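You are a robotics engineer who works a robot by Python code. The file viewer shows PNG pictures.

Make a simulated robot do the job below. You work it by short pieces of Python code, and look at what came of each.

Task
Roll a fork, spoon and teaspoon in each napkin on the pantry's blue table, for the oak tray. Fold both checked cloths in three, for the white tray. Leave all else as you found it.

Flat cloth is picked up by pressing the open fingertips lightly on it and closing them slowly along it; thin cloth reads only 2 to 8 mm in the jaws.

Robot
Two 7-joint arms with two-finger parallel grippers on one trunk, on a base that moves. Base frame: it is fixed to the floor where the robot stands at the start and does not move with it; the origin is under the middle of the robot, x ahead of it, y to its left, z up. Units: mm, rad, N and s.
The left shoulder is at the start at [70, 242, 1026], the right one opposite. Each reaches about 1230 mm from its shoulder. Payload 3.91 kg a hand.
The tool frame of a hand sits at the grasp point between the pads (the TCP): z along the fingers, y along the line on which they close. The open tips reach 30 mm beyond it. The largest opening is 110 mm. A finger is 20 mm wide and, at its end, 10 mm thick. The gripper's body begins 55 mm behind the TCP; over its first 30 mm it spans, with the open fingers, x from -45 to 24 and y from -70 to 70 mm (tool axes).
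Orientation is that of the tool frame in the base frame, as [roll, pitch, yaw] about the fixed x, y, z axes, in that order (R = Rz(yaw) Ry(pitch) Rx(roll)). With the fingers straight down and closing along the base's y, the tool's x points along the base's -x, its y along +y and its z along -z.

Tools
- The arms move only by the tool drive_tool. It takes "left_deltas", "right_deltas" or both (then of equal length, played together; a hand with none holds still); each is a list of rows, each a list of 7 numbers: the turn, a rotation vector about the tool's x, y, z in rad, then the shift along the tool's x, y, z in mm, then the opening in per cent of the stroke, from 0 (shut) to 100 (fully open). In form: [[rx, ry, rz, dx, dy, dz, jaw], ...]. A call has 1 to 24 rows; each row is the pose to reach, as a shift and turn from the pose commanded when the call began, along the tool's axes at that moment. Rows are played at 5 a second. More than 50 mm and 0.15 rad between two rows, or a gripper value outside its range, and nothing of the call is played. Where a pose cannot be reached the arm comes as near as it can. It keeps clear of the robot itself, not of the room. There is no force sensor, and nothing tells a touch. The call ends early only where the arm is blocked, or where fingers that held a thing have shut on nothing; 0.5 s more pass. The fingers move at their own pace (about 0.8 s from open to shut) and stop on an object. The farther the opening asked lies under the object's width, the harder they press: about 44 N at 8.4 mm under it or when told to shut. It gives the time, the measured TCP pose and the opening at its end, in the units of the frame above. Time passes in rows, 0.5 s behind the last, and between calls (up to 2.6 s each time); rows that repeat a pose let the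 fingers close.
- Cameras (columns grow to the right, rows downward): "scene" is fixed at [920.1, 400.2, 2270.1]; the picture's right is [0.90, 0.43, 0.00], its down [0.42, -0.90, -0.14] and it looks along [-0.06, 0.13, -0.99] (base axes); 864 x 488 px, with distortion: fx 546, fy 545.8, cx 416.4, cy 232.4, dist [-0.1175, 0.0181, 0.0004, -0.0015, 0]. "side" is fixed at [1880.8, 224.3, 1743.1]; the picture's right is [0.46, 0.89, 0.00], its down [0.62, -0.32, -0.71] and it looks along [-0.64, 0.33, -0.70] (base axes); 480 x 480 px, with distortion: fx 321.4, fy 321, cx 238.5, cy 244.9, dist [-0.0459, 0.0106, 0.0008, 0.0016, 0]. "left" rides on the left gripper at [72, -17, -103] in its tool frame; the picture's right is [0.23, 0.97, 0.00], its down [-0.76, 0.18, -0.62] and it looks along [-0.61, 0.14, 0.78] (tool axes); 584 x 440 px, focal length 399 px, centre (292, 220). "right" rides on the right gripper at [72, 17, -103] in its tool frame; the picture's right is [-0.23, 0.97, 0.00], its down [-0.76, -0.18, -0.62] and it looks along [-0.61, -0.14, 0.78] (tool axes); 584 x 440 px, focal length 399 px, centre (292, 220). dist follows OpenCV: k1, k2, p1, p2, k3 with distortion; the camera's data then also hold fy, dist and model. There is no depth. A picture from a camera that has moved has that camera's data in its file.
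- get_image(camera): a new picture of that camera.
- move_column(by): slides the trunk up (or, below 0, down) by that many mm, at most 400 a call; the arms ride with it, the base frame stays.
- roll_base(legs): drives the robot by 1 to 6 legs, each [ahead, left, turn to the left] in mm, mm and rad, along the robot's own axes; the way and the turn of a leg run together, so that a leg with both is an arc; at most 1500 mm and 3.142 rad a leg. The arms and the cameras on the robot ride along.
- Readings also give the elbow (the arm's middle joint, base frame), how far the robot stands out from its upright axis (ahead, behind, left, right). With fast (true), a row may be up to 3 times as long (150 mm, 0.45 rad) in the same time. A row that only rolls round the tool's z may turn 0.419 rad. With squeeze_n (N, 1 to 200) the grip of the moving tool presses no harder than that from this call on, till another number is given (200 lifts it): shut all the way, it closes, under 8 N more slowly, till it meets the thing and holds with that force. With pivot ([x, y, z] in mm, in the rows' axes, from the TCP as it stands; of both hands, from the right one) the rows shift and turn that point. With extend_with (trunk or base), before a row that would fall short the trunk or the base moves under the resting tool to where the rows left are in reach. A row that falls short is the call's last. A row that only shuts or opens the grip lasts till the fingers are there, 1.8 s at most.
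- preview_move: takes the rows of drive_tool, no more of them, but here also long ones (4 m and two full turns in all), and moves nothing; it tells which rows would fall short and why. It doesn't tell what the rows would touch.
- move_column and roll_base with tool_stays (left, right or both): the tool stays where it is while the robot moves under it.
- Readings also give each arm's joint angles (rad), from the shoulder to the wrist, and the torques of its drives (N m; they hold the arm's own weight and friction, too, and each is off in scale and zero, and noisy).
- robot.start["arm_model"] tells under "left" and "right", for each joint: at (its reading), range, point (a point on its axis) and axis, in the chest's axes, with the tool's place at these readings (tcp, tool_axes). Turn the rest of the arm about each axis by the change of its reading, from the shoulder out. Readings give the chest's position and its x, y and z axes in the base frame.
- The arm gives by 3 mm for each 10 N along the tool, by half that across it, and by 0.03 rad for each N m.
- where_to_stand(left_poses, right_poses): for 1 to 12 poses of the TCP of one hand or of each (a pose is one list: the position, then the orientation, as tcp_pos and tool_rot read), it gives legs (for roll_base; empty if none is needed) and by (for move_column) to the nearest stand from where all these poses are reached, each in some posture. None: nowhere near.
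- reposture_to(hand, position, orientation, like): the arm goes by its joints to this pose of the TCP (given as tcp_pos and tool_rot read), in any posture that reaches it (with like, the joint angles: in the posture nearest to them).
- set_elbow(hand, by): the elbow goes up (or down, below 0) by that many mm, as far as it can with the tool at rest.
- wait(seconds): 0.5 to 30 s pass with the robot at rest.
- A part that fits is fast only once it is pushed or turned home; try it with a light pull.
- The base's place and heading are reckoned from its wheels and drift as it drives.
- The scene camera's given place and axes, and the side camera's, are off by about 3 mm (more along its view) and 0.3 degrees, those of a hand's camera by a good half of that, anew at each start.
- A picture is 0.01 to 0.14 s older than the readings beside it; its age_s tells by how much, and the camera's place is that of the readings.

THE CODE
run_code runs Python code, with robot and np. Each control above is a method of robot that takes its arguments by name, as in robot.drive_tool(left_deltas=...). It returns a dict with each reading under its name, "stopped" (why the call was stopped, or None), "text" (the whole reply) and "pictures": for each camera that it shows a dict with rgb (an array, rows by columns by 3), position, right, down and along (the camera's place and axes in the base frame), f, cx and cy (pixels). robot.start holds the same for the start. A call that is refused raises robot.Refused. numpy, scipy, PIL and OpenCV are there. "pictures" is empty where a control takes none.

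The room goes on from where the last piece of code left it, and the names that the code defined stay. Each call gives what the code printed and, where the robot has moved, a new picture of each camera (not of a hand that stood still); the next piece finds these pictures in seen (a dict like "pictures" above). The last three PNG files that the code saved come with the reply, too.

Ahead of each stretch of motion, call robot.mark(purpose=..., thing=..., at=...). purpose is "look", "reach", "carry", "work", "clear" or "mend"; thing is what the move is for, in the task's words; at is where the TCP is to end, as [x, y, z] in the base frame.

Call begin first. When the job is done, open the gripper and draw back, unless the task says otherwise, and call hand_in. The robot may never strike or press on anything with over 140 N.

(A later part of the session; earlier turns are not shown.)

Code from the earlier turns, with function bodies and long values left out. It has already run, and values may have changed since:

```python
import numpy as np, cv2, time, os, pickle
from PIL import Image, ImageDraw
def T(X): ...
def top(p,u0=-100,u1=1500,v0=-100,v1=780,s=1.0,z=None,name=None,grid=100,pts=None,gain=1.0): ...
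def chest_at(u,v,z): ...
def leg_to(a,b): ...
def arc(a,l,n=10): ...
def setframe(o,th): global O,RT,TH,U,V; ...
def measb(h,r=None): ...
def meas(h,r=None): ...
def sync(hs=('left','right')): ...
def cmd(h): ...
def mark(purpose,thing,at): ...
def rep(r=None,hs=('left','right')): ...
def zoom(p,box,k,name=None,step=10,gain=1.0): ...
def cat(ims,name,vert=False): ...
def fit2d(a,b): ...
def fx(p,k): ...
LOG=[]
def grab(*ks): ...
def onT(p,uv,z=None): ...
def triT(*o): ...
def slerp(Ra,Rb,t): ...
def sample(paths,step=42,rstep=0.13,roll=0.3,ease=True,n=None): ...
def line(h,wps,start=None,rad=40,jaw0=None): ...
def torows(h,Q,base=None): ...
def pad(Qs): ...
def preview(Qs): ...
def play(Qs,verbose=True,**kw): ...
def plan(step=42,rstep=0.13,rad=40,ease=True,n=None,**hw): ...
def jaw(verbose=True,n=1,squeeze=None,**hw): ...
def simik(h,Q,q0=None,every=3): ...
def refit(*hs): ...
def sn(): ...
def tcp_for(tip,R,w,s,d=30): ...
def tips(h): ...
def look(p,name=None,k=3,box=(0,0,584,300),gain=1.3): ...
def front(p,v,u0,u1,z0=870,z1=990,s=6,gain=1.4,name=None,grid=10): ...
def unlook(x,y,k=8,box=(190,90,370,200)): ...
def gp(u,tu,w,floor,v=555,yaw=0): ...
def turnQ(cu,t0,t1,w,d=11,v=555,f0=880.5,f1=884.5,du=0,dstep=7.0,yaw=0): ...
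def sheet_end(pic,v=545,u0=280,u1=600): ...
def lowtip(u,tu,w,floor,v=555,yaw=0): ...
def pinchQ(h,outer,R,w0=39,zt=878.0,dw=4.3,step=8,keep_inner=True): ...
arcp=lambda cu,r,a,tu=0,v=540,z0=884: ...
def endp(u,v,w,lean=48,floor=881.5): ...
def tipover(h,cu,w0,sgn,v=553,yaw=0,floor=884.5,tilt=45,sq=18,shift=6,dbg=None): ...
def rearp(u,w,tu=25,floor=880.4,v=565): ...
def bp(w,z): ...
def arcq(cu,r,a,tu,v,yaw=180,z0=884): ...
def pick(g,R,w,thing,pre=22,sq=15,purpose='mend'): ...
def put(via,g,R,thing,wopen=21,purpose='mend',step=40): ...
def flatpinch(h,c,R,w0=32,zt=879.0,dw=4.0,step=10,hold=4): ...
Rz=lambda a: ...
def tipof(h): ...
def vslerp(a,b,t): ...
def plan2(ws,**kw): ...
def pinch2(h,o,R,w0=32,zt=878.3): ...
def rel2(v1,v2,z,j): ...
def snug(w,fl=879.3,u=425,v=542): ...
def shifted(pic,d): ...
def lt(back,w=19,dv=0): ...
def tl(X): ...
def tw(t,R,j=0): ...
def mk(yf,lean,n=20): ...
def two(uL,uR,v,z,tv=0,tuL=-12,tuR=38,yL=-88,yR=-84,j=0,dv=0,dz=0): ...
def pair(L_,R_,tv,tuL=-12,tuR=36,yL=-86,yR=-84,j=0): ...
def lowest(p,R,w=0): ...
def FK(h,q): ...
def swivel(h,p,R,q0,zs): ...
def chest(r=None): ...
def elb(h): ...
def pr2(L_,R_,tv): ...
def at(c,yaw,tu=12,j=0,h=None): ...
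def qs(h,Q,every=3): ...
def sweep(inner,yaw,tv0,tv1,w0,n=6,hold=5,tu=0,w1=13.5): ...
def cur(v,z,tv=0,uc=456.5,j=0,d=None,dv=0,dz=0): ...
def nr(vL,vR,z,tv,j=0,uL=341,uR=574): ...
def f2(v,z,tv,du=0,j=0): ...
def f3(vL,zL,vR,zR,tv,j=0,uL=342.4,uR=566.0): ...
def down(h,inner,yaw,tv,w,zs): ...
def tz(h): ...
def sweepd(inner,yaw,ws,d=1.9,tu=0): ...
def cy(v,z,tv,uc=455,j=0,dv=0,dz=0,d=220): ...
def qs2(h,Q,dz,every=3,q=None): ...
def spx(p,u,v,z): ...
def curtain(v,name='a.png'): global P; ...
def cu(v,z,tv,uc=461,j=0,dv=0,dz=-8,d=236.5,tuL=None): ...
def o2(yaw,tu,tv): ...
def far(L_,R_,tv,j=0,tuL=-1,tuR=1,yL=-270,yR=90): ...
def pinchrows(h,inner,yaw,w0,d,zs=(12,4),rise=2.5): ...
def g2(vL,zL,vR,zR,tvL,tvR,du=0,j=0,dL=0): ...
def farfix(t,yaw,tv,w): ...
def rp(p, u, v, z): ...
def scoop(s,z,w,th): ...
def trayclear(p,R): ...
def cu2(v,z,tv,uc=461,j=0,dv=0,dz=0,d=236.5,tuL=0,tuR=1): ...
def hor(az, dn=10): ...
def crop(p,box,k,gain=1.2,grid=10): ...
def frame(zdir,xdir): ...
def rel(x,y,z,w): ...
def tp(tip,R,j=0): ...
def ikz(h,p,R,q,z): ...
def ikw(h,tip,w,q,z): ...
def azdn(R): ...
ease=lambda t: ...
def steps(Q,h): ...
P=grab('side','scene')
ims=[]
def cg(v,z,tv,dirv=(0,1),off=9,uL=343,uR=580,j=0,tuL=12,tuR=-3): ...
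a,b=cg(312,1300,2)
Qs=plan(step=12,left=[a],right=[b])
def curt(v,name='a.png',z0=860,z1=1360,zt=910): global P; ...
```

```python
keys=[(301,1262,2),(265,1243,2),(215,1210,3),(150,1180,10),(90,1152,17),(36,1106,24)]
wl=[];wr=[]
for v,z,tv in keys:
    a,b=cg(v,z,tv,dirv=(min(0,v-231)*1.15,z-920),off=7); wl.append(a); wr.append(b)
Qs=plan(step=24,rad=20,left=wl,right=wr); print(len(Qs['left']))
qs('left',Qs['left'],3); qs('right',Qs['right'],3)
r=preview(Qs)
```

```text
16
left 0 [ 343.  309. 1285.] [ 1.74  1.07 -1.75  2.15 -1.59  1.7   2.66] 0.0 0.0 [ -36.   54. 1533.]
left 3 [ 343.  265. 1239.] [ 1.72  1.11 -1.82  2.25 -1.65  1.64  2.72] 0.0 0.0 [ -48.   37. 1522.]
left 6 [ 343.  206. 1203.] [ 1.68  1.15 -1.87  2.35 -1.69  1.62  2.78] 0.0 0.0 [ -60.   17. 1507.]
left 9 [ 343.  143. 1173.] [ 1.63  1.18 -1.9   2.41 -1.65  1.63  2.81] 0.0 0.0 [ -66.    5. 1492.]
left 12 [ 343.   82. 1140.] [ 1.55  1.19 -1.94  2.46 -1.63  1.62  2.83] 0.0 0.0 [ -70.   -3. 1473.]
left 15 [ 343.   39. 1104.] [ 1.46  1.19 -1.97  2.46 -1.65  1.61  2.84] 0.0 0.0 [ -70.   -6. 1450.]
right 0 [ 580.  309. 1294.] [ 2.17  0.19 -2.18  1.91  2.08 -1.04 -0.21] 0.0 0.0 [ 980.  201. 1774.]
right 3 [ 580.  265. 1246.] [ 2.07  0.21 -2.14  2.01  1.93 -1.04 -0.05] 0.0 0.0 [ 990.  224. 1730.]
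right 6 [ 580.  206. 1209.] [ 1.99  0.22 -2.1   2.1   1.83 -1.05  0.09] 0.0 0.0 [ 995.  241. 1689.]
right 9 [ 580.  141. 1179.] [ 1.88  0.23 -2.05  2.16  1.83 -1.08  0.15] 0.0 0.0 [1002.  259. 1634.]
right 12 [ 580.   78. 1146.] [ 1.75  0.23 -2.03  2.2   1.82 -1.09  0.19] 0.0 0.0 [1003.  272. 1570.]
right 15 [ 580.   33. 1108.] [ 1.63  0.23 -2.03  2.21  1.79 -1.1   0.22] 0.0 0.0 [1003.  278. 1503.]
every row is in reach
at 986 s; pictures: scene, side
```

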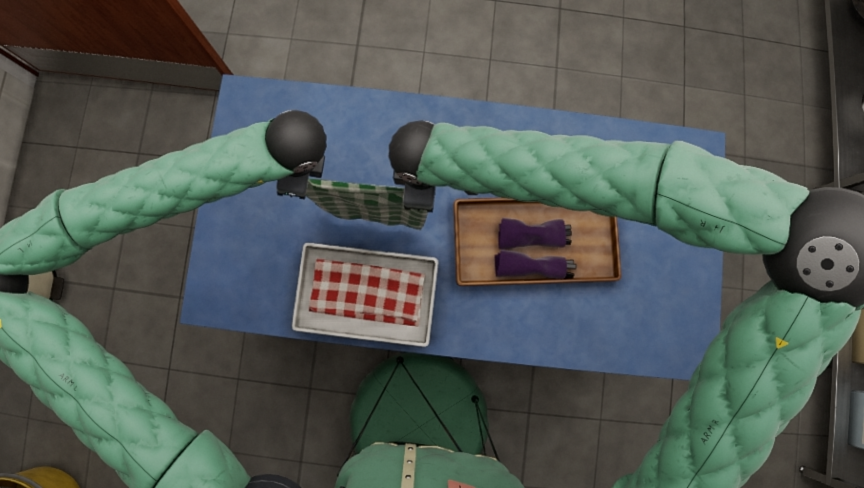

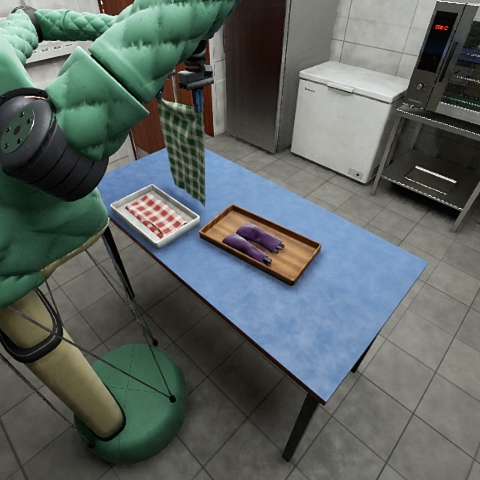

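```python
play({k:v[:13] for k,v in Qs.items()})
P=grab('scene','side','left','right'); K1=P
def lay(P,name='a.png'):
    a=top(P['scene'],280,660,0,360,2.6,z=884,grid=50,gain=1.3)
    b=crop(P['side'],(110,120,230,250),7,1.2)
    l=look(P['left'],k=1.6,box=(0,0,584,300)) if False else Image.fromarray(P['left']['rgb'][:300]).rotate(180).resize((876,450),Image.LANCZOS)
    r=Image.fromarray(P['right']['rgb'][:300]).rotate(180).resize((876,450),Image.LANCZOS)
    cat([cat([a,b],None),cat([l,r],None)],name,vert=True)
lay(P)
```

```text
t 990.2 stopped None chest [ 651.84 -313.24 1490.4 ]
  left [ 349.35   91.13 1168.5 ] grip 2.1 off [ 0.11 -0.25  0.15] 0.001 q [ 1.52  1.2  -1.9   2.47 -1.64  1.64  2.85] elb [ -69.  -10. 1468.]
  right [ 578.6    87.55 1175.  ] grip 1.8 off [0.17 0.26 0.55] 0.007 q [ 2.04  0.05 -2.27  2.22  2.06 -0.75  0.05] elb [ 912.  232. 1716.]
at 990 s; pictures: scene, right, left, side, a.png
```

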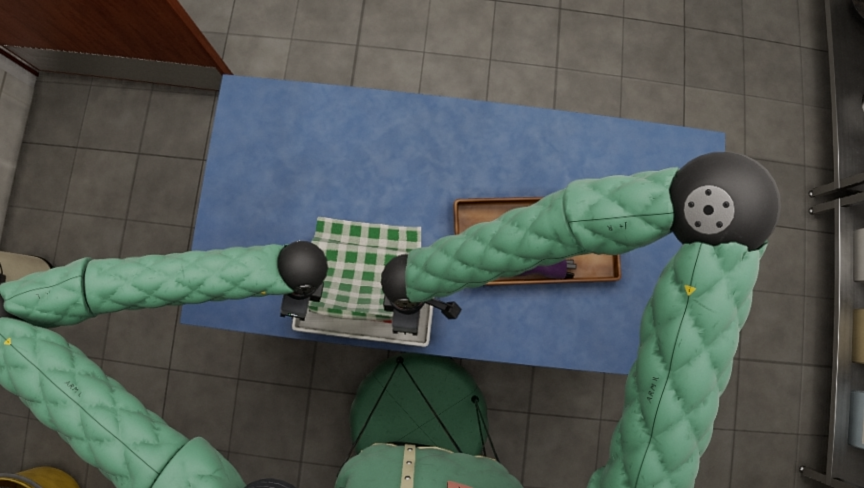

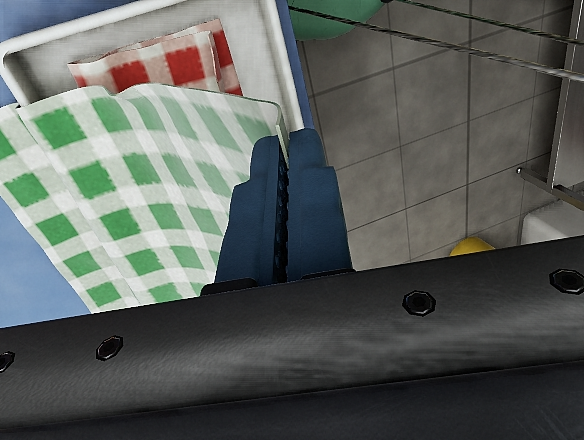

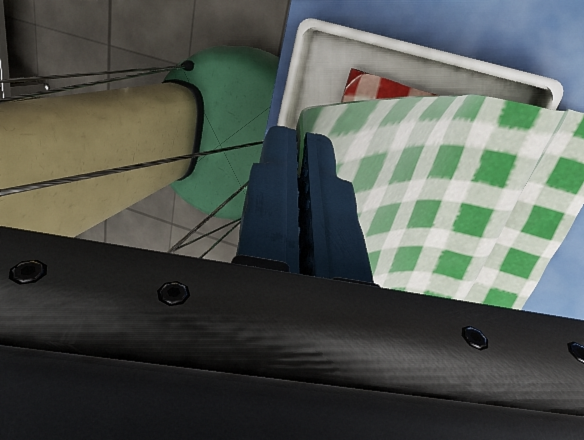

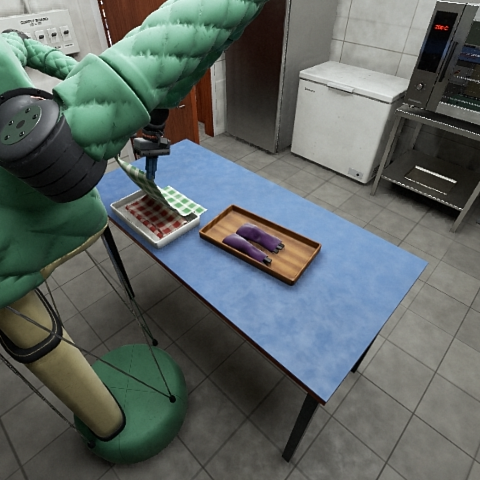

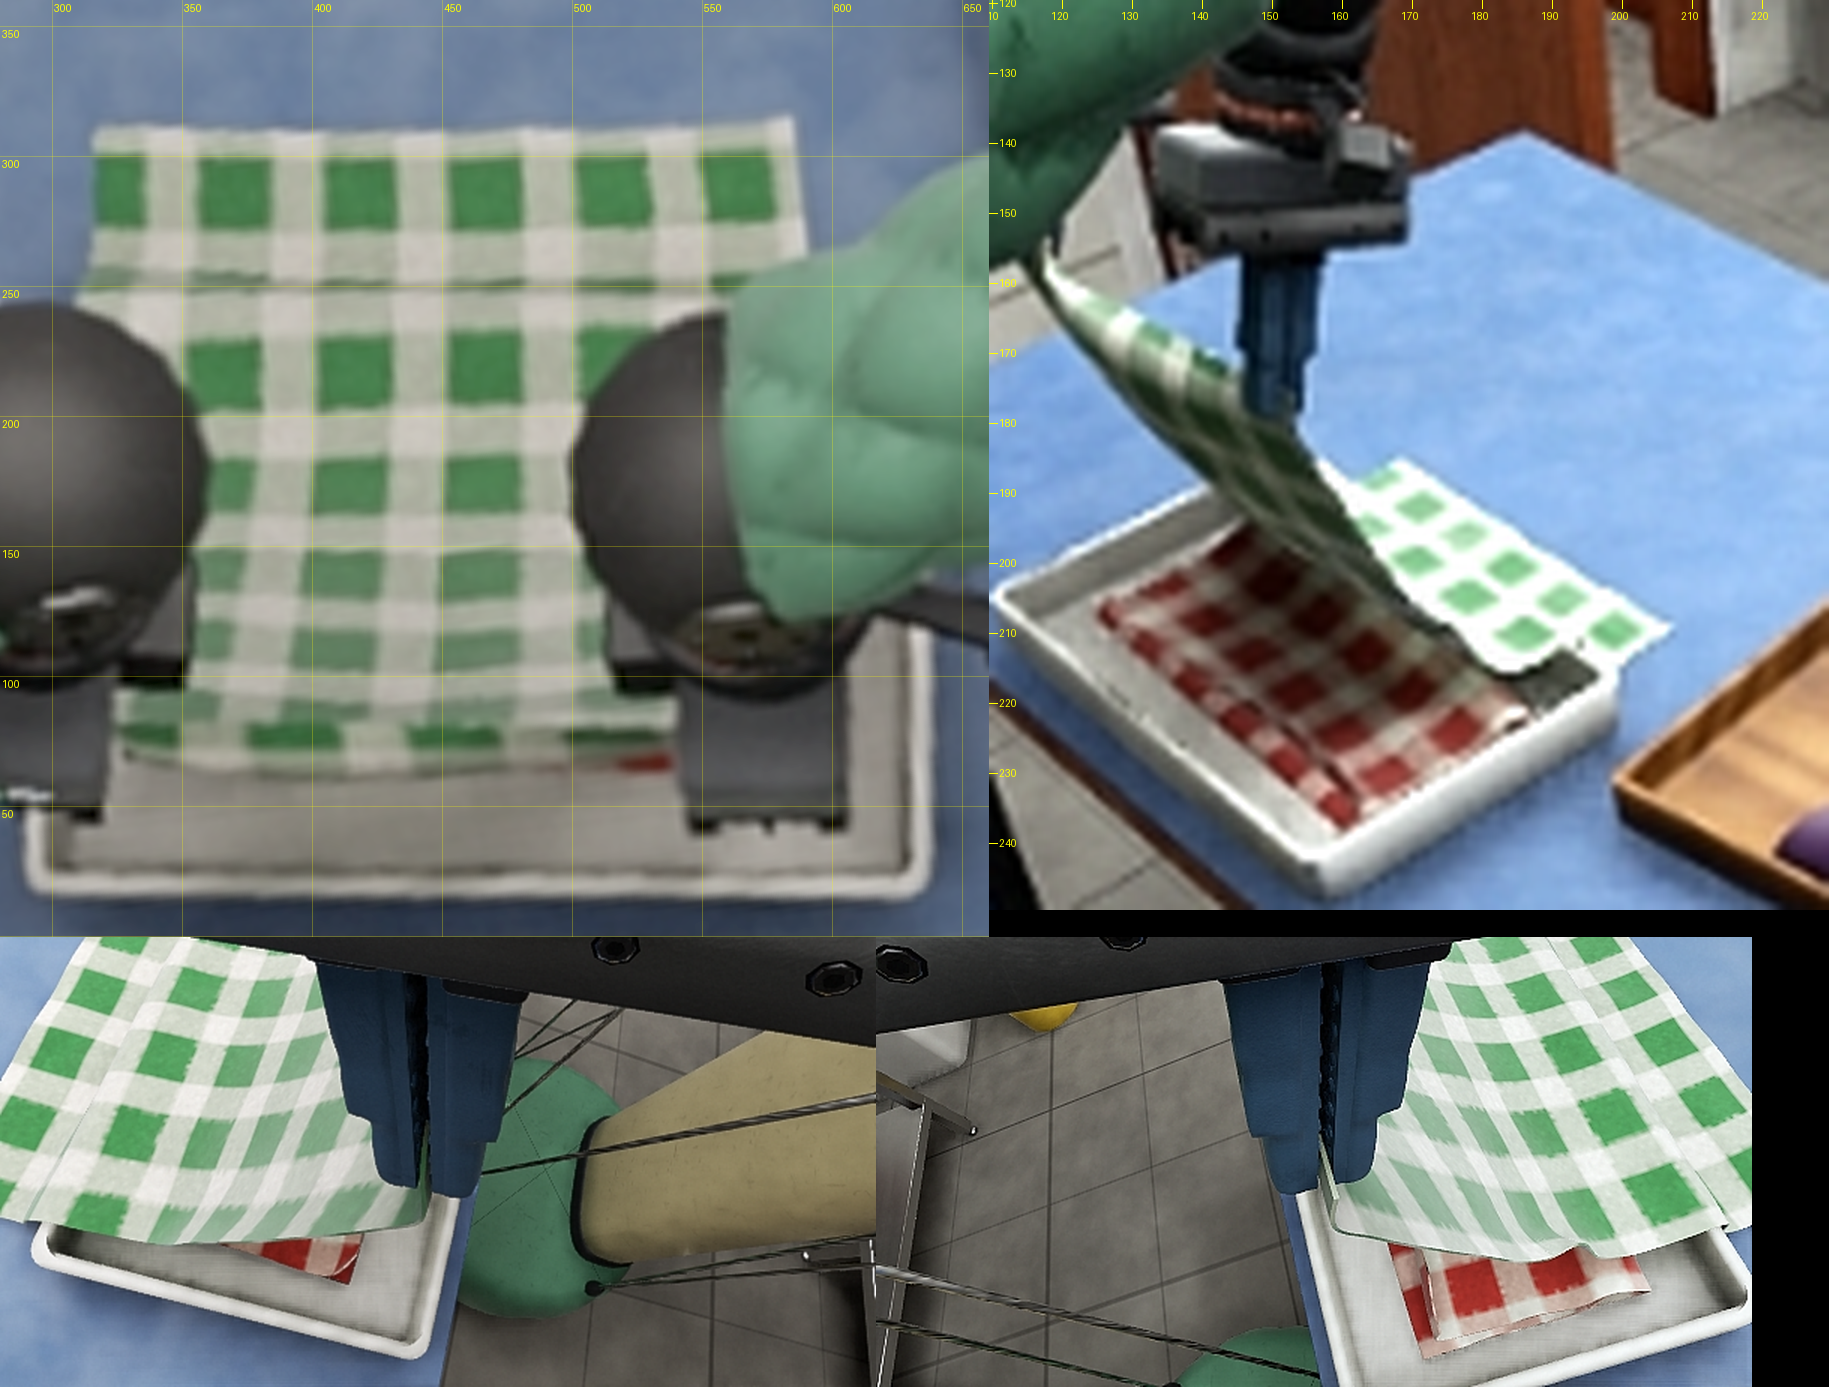

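```python
keys=[(62,1085,22,338),(43,1027,25,334),(26,987,28,332)]
wl=[];wr=[]
for v,z,tv,uL in keys:
    a,b=cg(v,z,tv,dirv=(-0.25,1),off=7,uL=uL,uR=uL+237); wl.append(a); wr.append(b)
Qs=plan(step=18,rad=20,left=wl,right=wr); print(len(Qs['left']))
qs('left',Qs['left'],3); qs('right',Qs['right'],3)
mark('work','green checked cloth (first fold)',(450,180,930))
play(Qs)
P=grab('scene','side','left','right'); K2=P
lay(P)
```

```text
11
left 0 [ 342.   80. 1133.] [ 1.5   1.19 -1.91  2.45 -1.65  1.63  2.83] 0.0 0.0 [ -71.   -6. 1463.]
left 3 [ 338.   64. 1085.] [ 1.41  1.18 -1.94  2.41 -1.7   1.59  2.81] 0.0 0.0 [ -68.   -4. 1440.]
left 6 [ 335.   48. 1038.] [ 1.31  1.17 -1.94  2.37 -1.76  1.56  2.8 ] 0.0 0.0 [ -64.   -4. 1414.]
left 9 [332.  30. 991.] [ 1.2   1.15 -1.93  2.31 -1.79  1.53  2.78] 0.0 0.0 [ -59.   -4. 1386.]
left 10 [332.  27. 984.] [ 1.17  1.14 -1.92  2.3  -1.8   1.53  2.77] 0.0 0.0 [ -58.   -5. 1380.]
right 0 [ 579.   76. 1138.] [ 1.99  0.07 -2.25  2.2   2.03 -0.8   0.06] 0.0 0.0 [ 919.  249. 1688.]
right 3 [ 575.   62. 1092.] [ 1.82  0.1  -2.22  2.16  1.92 -0.87  0.11] 0.0 0.0 [ 937.  273. 1603.]
right 6 [ 572.   47. 1044.] [ 1.67  0.13 -2.19  2.12  1.82 -0.93  0.14] 0.0 0.0 [ 952.  283. 1520.]
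right 9 [569.  28. 998.] [ 1.51  0.16 -2.16  2.07  1.75 -1.    0.13] 0.0 0.0 [ 968.  279. 1438.]
right 10 [569.  25. 990.] [ 1.48  0.17 -2.15  2.06  1.73 -1.02  0.13] 0.0 0.0 [ 974.  276. 1419.]
t 993.0 stopped None chest [ 652.24 -312.75 1490.  ]
  left [ 337.94   39.45 1010.1 ] grip 2.1 off [-0.3  -1.17  0.59] 0.005 q [ 1.29  1.13 -2.05  2.33 -1.78  1.49  2.8 ] elb [ -53.    6. 1401.]
  right [ 567.28   39.26 1017.4 ] grip 1.8 off [-0.15  0.04  0.55] 0.005 q [ 1.67  0.03 -2.33  2.08  1.9  -0.76  0.07] elb [ 900.  281. 1521.]
at 993 s; pictures: scene, right, left, side, a.png
```

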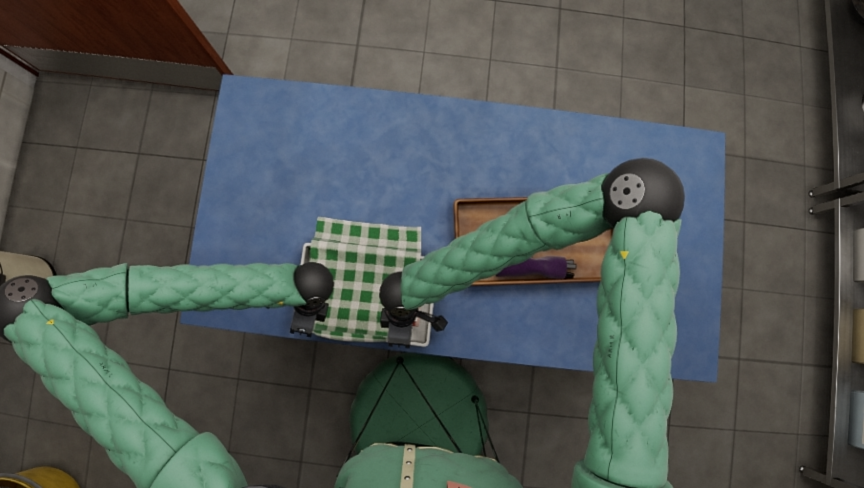

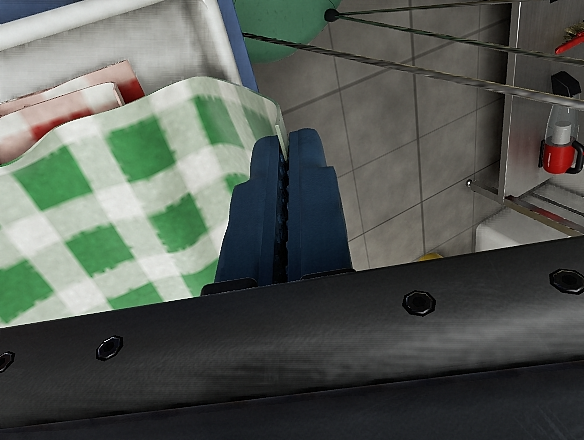

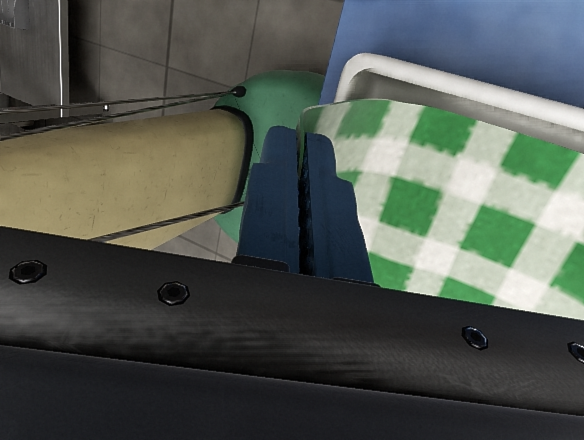

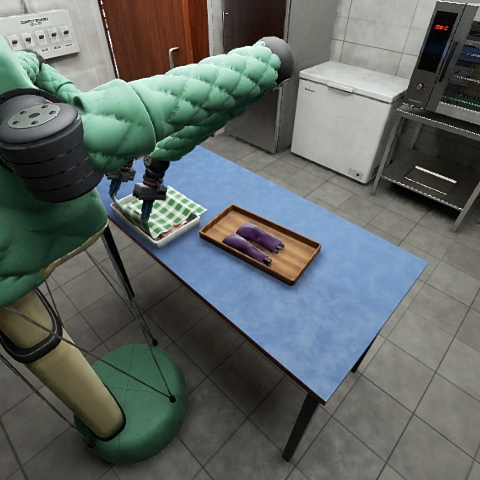

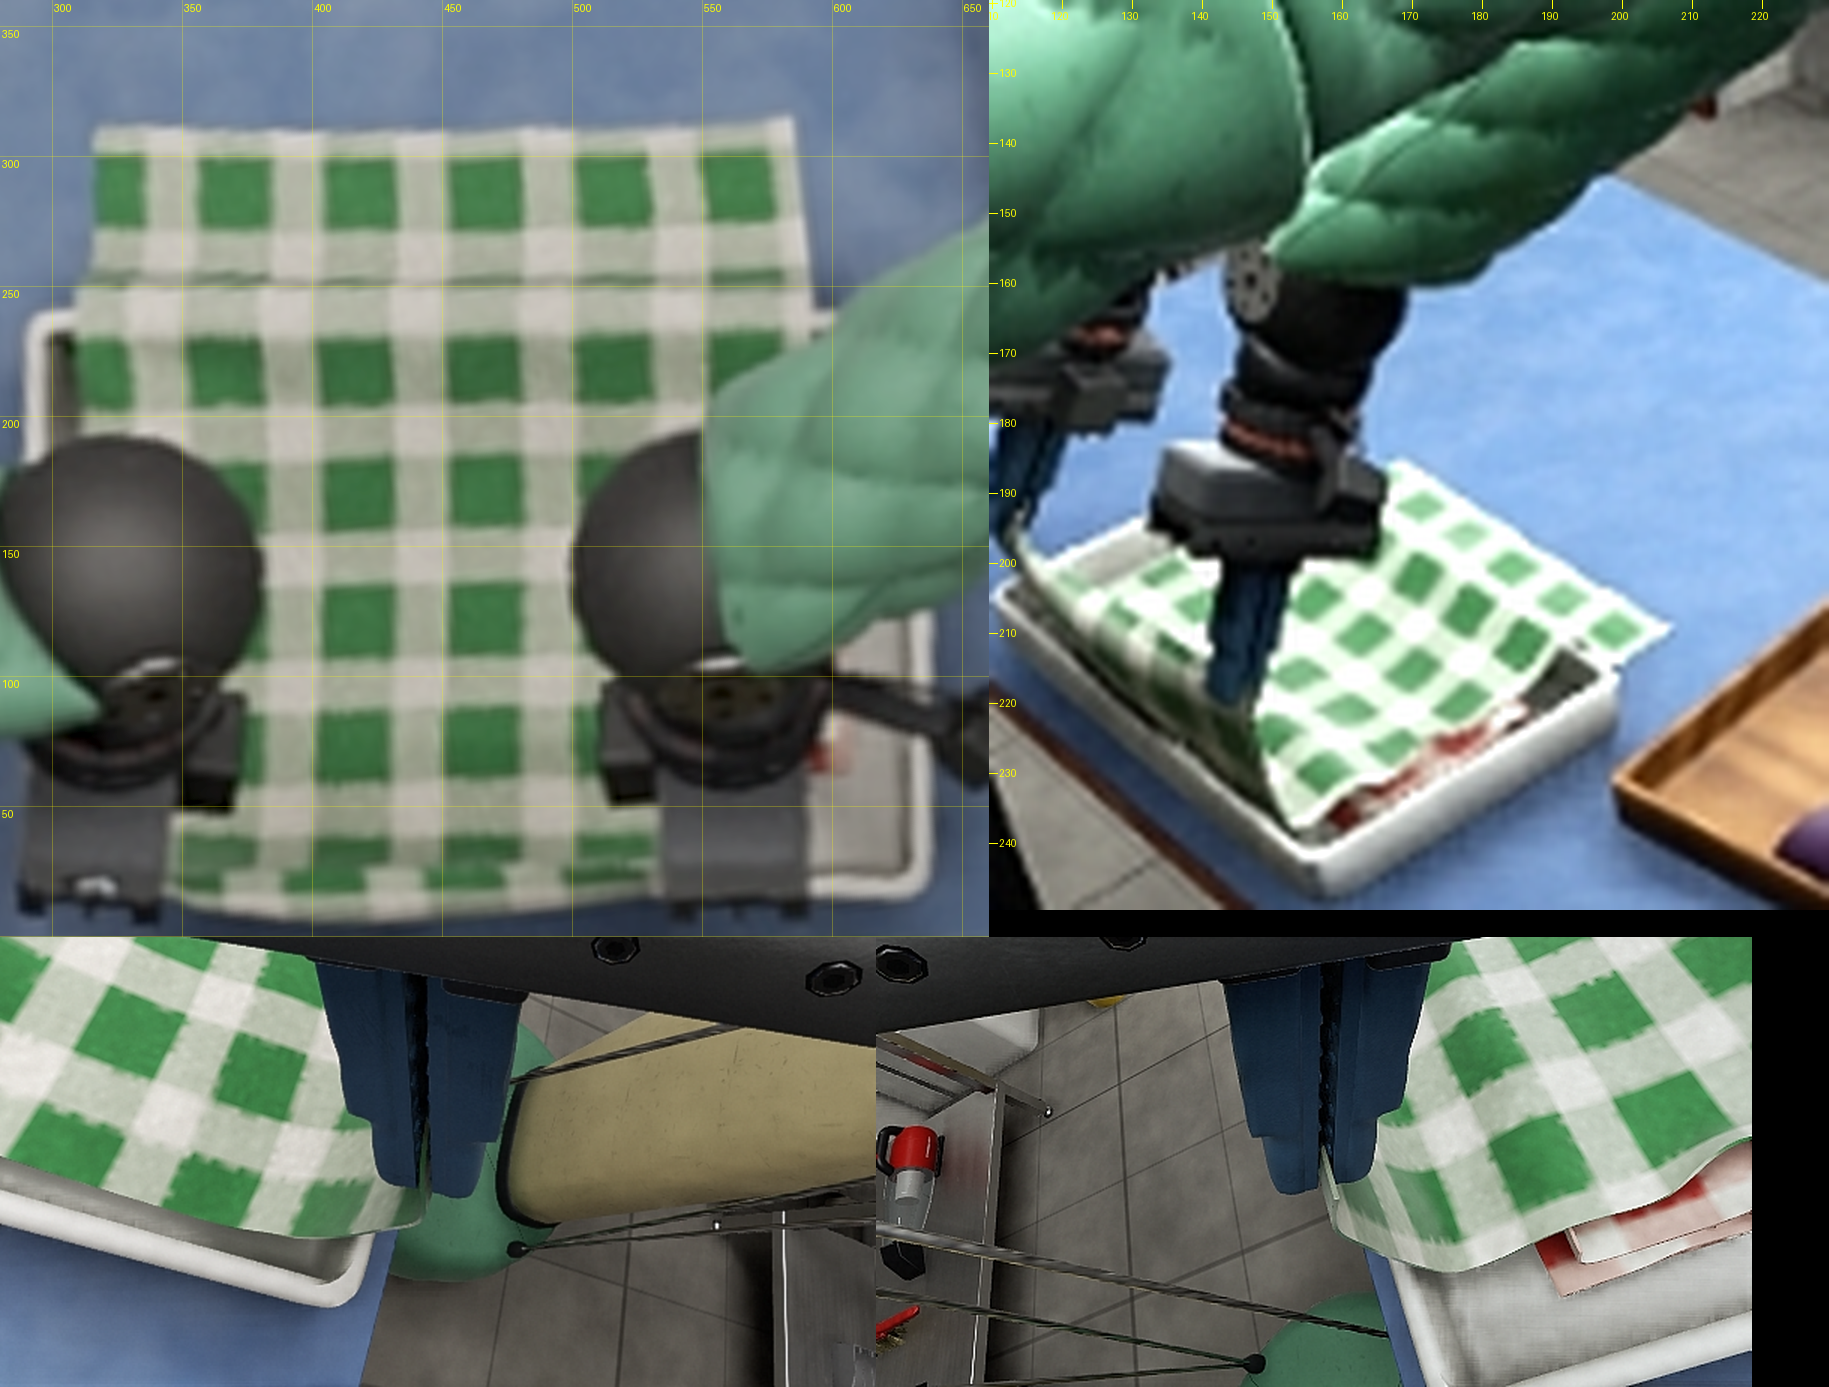

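```python
keys=[(58,988,28,(0,1)),(102,968,26,(0.5,1)),(143,932,25,(1,0.5)),(169,904,25,(1,0))]
wl=[];wr=[]
for v,z,tv,dv in keys:
    a,b=cg(v,z,tv,dirv=dv,off=6,uL=332,uR=569); wl.append(a); wr.append(b)
print(lowest(wl[-1][0],wl[-1][1],14),lowest(wr[-1][0],wr[-1][1],14))
Qs=plan(step=17,rad=20,left=wl,right=wr); print(len(Qs['left']))
qs('left',Qs['left'],3); qs('right',Qs['right'],3)
play(Qs)
P=grab('scene','side','left','right'); K3=P
lay(P)
```

```text
(np.float64(894.9), np.float64(946.8), np.float64(1001.3)) (np.float64(896.3), np.float64(954.7), np.float64(995.9))
12
left 0 [332.  34. 984.] [ 1.27  1.12 -2.02  2.29 -1.77  1.49  2.77] 0.0 0.0 [ -53.   11. 1396.]
left 3 [332.  79. 975.] [ 1.24  1.1  -1.94  2.21 -1.76  1.52  2.72] 0.0 0.0 [ -45.   22. 1386.]
left 6 [332. 117. 951.] [ 1.19  1.06 -1.9   2.12 -1.77  1.51  2.68] 0.0 0.0 [ -33.   35. 1371.]
left 9 [332. 150. 920.] [ 1.15  1.01 -1.86  2.02 -1.79  1.49  2.63] 0.0 0.0 [ -19.   49. 1352.]
left 11 [332. 166. 904.] [ 1.13  0.99 -1.85  1.97 -1.79  1.49  2.6 ] 0.0 0.0 [ -11.   55. 1341.]
right 0 [569.  33. 991.] [ 1.63  0.06 -2.29  2.05  1.88 -0.83  0.05] 0.0 0.0 [ 917.  286. 1498.]
right 3 [569.  80. 981.] [ 1.54  0.15 -2.2   1.97  1.83 -0.98  0.  ] 0.0 0.0 [ 963.  282. 1452.]
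right 6 [569. 121. 955.] [ 1.45  0.2  -2.13  1.88  1.76 -1.08 -0.05] 0.0 0.0 [ 985.  273. 1406.]
right 9 [569. 156. 922.] [ 1.36  0.22 -2.08  1.78  1.7  -1.15 -0.12] 0.0 0.0 [ 996.  262. 1361.]
right 11 [569. 172. 904.] [ 1.31  0.23 -2.04  1.73  1.68 -1.18 -0.15] 0.0 0.0 [1000.  255. 1337.]
t 996.1 stopped None chest [ 652.77 -311.03 1490.6 ]
  left [338.2  178.14 930.5 ] grip 2.1 off [-0.03 -0.27 -0.1 ] 0.004 q [ 1.25  0.97 -2.    1.99 -1.75  1.42  2.63] elb [  -3.   71. 1373.]
  right [568.13 184.66 931.5 ] grip 1.8 off [ 0.7  -0.    0.35] 0.007 q [ 1.48  0.13 -2.25  1.75  1.85 -0.97 -0.18] elb [ 954.  275. 1421.]
at 996 s; pictures: scene, right, left, side, a.png
```

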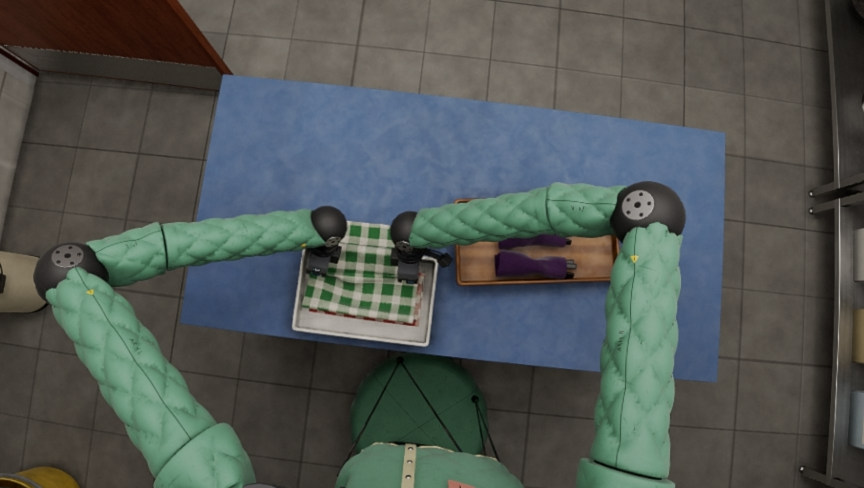

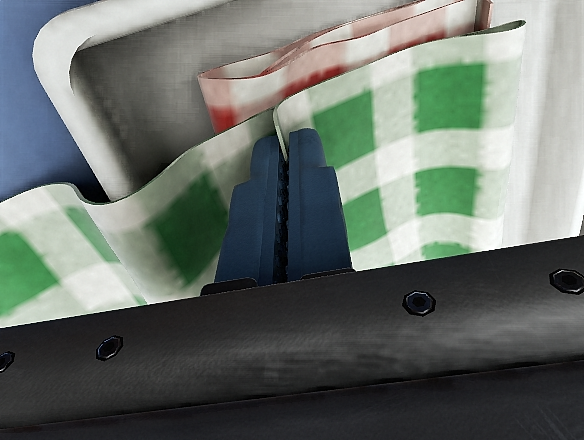

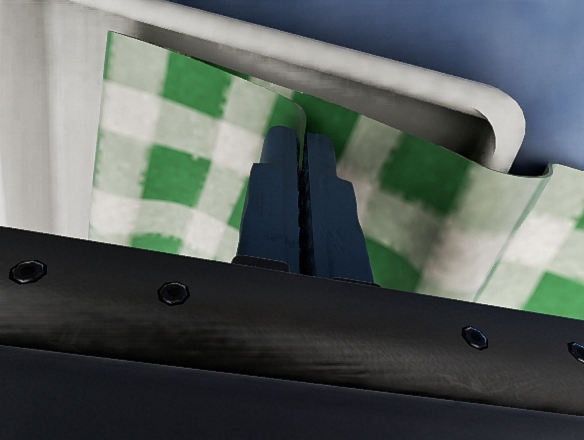

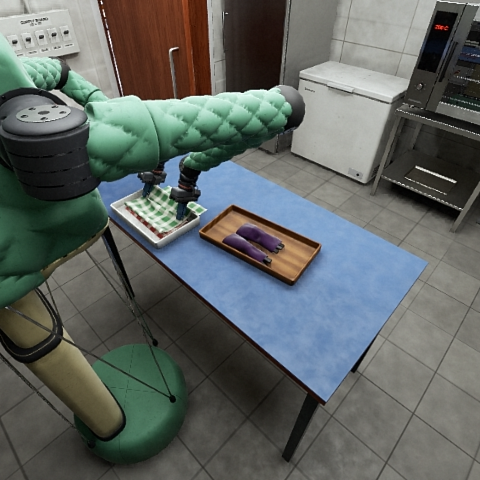

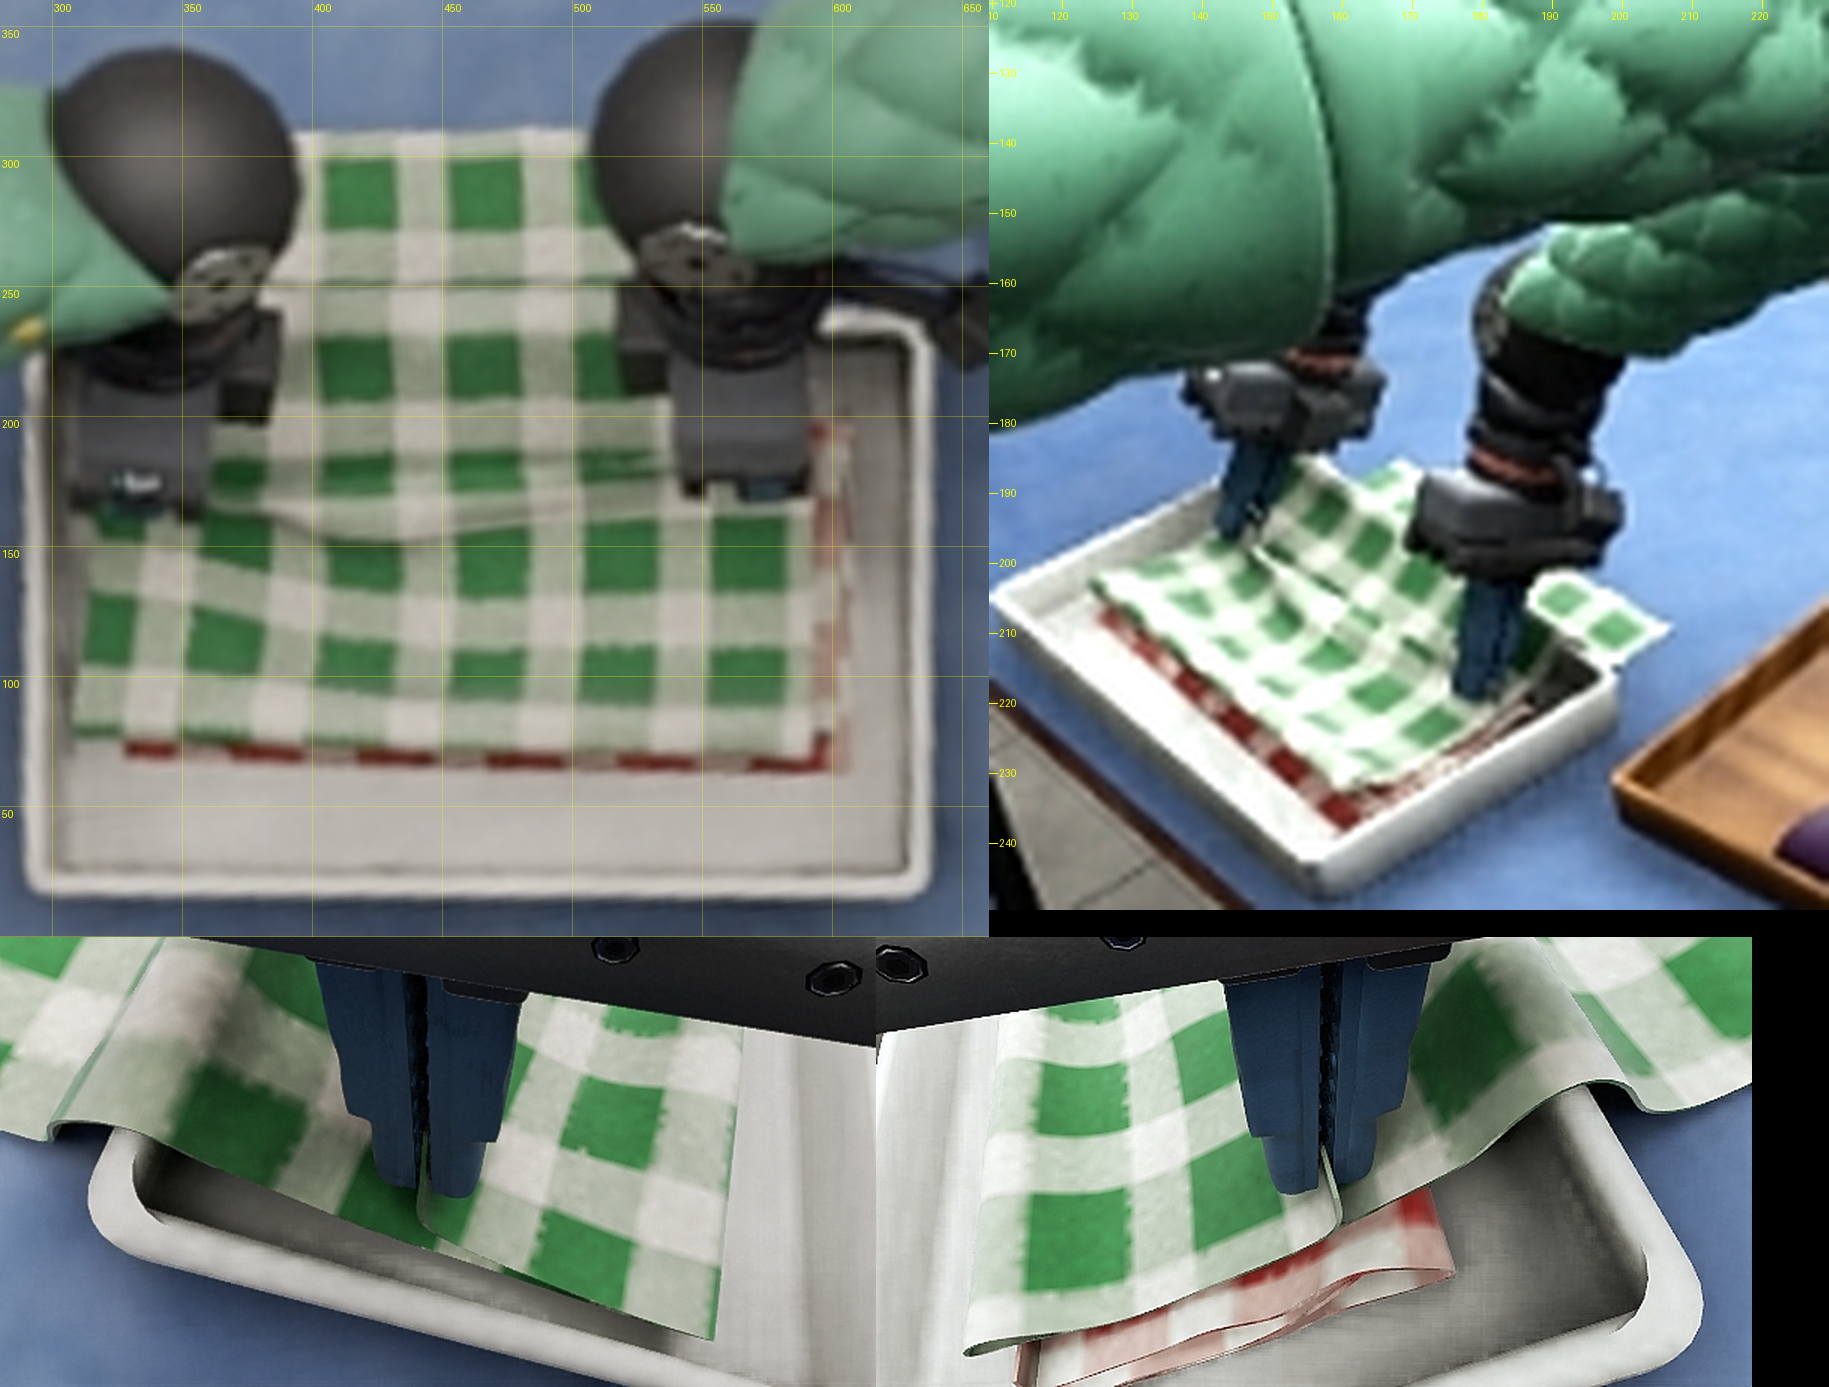

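```python
pL,RL=cmd('left')
Q=[(pL+[0,-d,-0.1*d],RL,0) for d in (3,8,12,13)]
play({'left':Q})
P=grab('scene','side','left','right'); K4=P
lay(P)
```

```text
t 997.4 stopped None chest [ 652.6 -311.5 1490.6]
  left [338.52 164.99 929.8 ] grip 2.1 off [ 0.29 -0.41  0.5 ] 0.004 q [ 1.25  0.98 -2.    2.01 -1.77  1.41  2.65] elb [  -7.   66. 1371.]
at 997 s; pictures: scene, left, side, a.png
```

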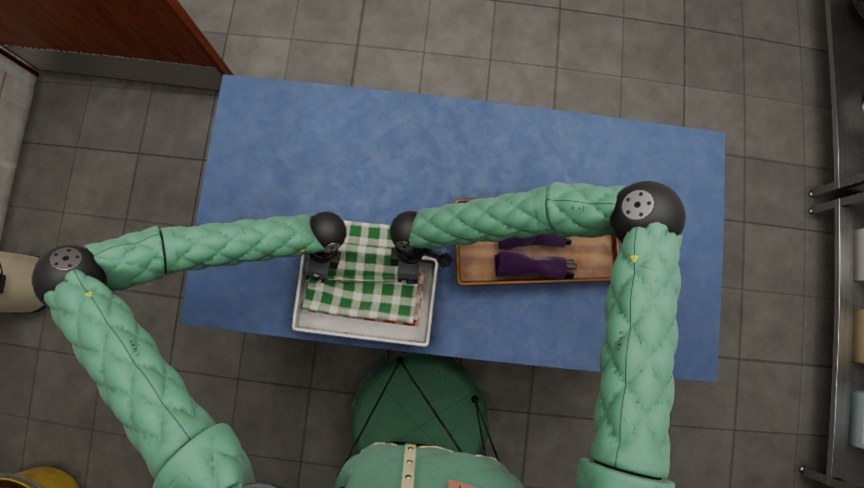

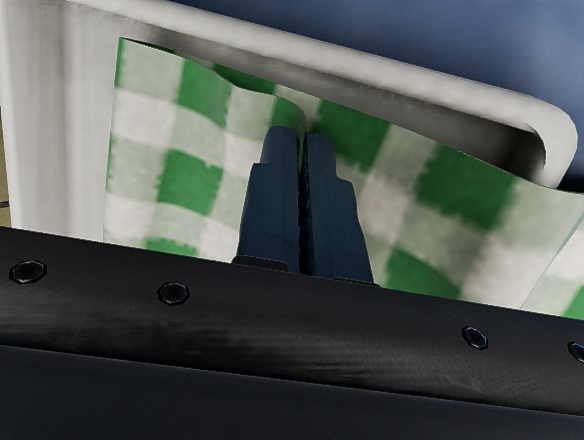

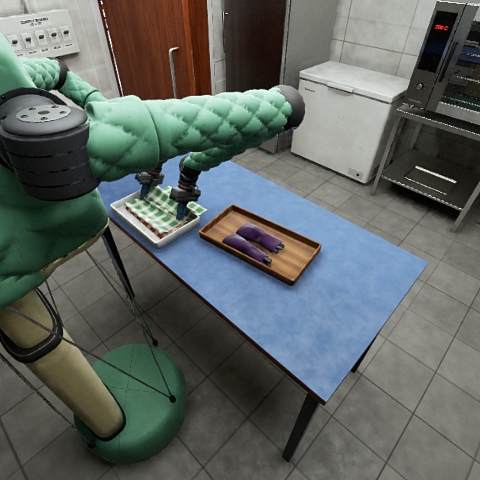

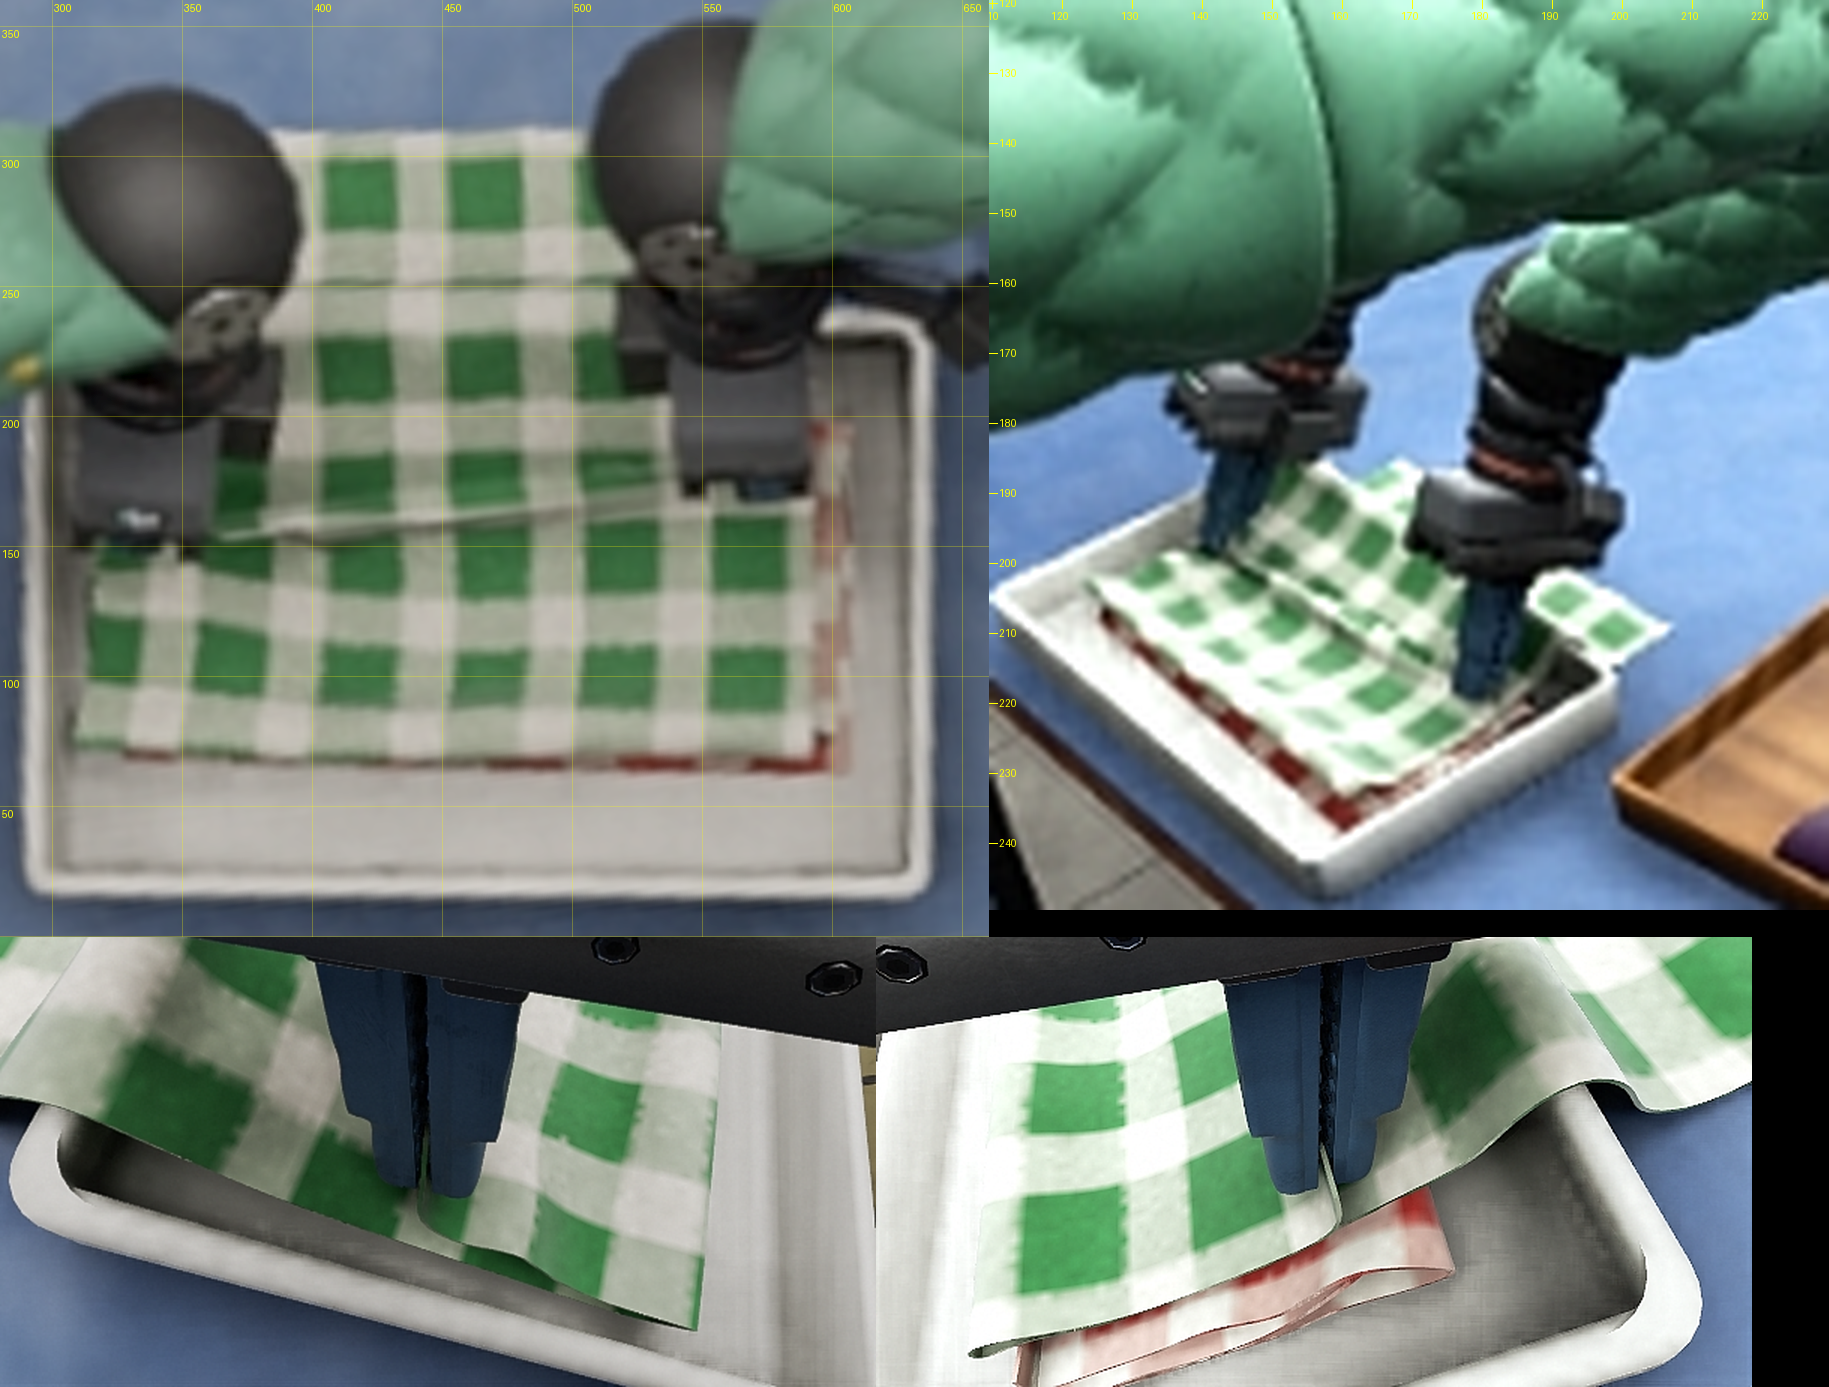

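```python
tL=tipof('left'); tR=tipof('right'); RL=cmd('left')[1]; RR=cmd('right')[1]
def t2(tip,R,j): return (np.array(tip,float)-30*R[:,2],R,j)
QL=[t2(tL+[0,0,1],RL,14)]*3+[t2((332,160,907),RL,14),t2((332,172,911),RL,14),t2((332,186,919),RL,14),t2((332,202,932),RL,14),t2((332,218,948),RL,16)]
QR=[t2(tR+[0,0,1],RR,14)]*3+[t2((569,176,908),RR,14),t2((569,183,914),RR,14),t2((569,193,923),RR,14),t2((568,206,935),RR,14),t2((567,220,948),RR,16)]
mark('clear','green checked cloth',(450,232,975))
play({'left':QL,'right':QR})
P=grab('scene','side','left','right'); K5=P
lay(P)
```

```text
t 999.6 stopped None chest [ 652.97 -310.78 1489.5 ]
  left [338.31 229.55 974.6 ] grip 14.3 off [ 0.07 -0.85  0.  ] 0.006 q [ 1.33  0.96 -1.97  1.95 -1.67  1.48  2.58] elb [   0.   83. 1395.]
  right [566.02 232.42 975.  ] grip 16.9 off [ 0.59 -0.24 -0.15] 0.006 q [ 1.5   0.18 -2.15  1.71  1.88 -1.1  -0.24] elb [ 976.  273. 1429.]
at 1000 s; pictures: scene, right, left, side, a.png
```

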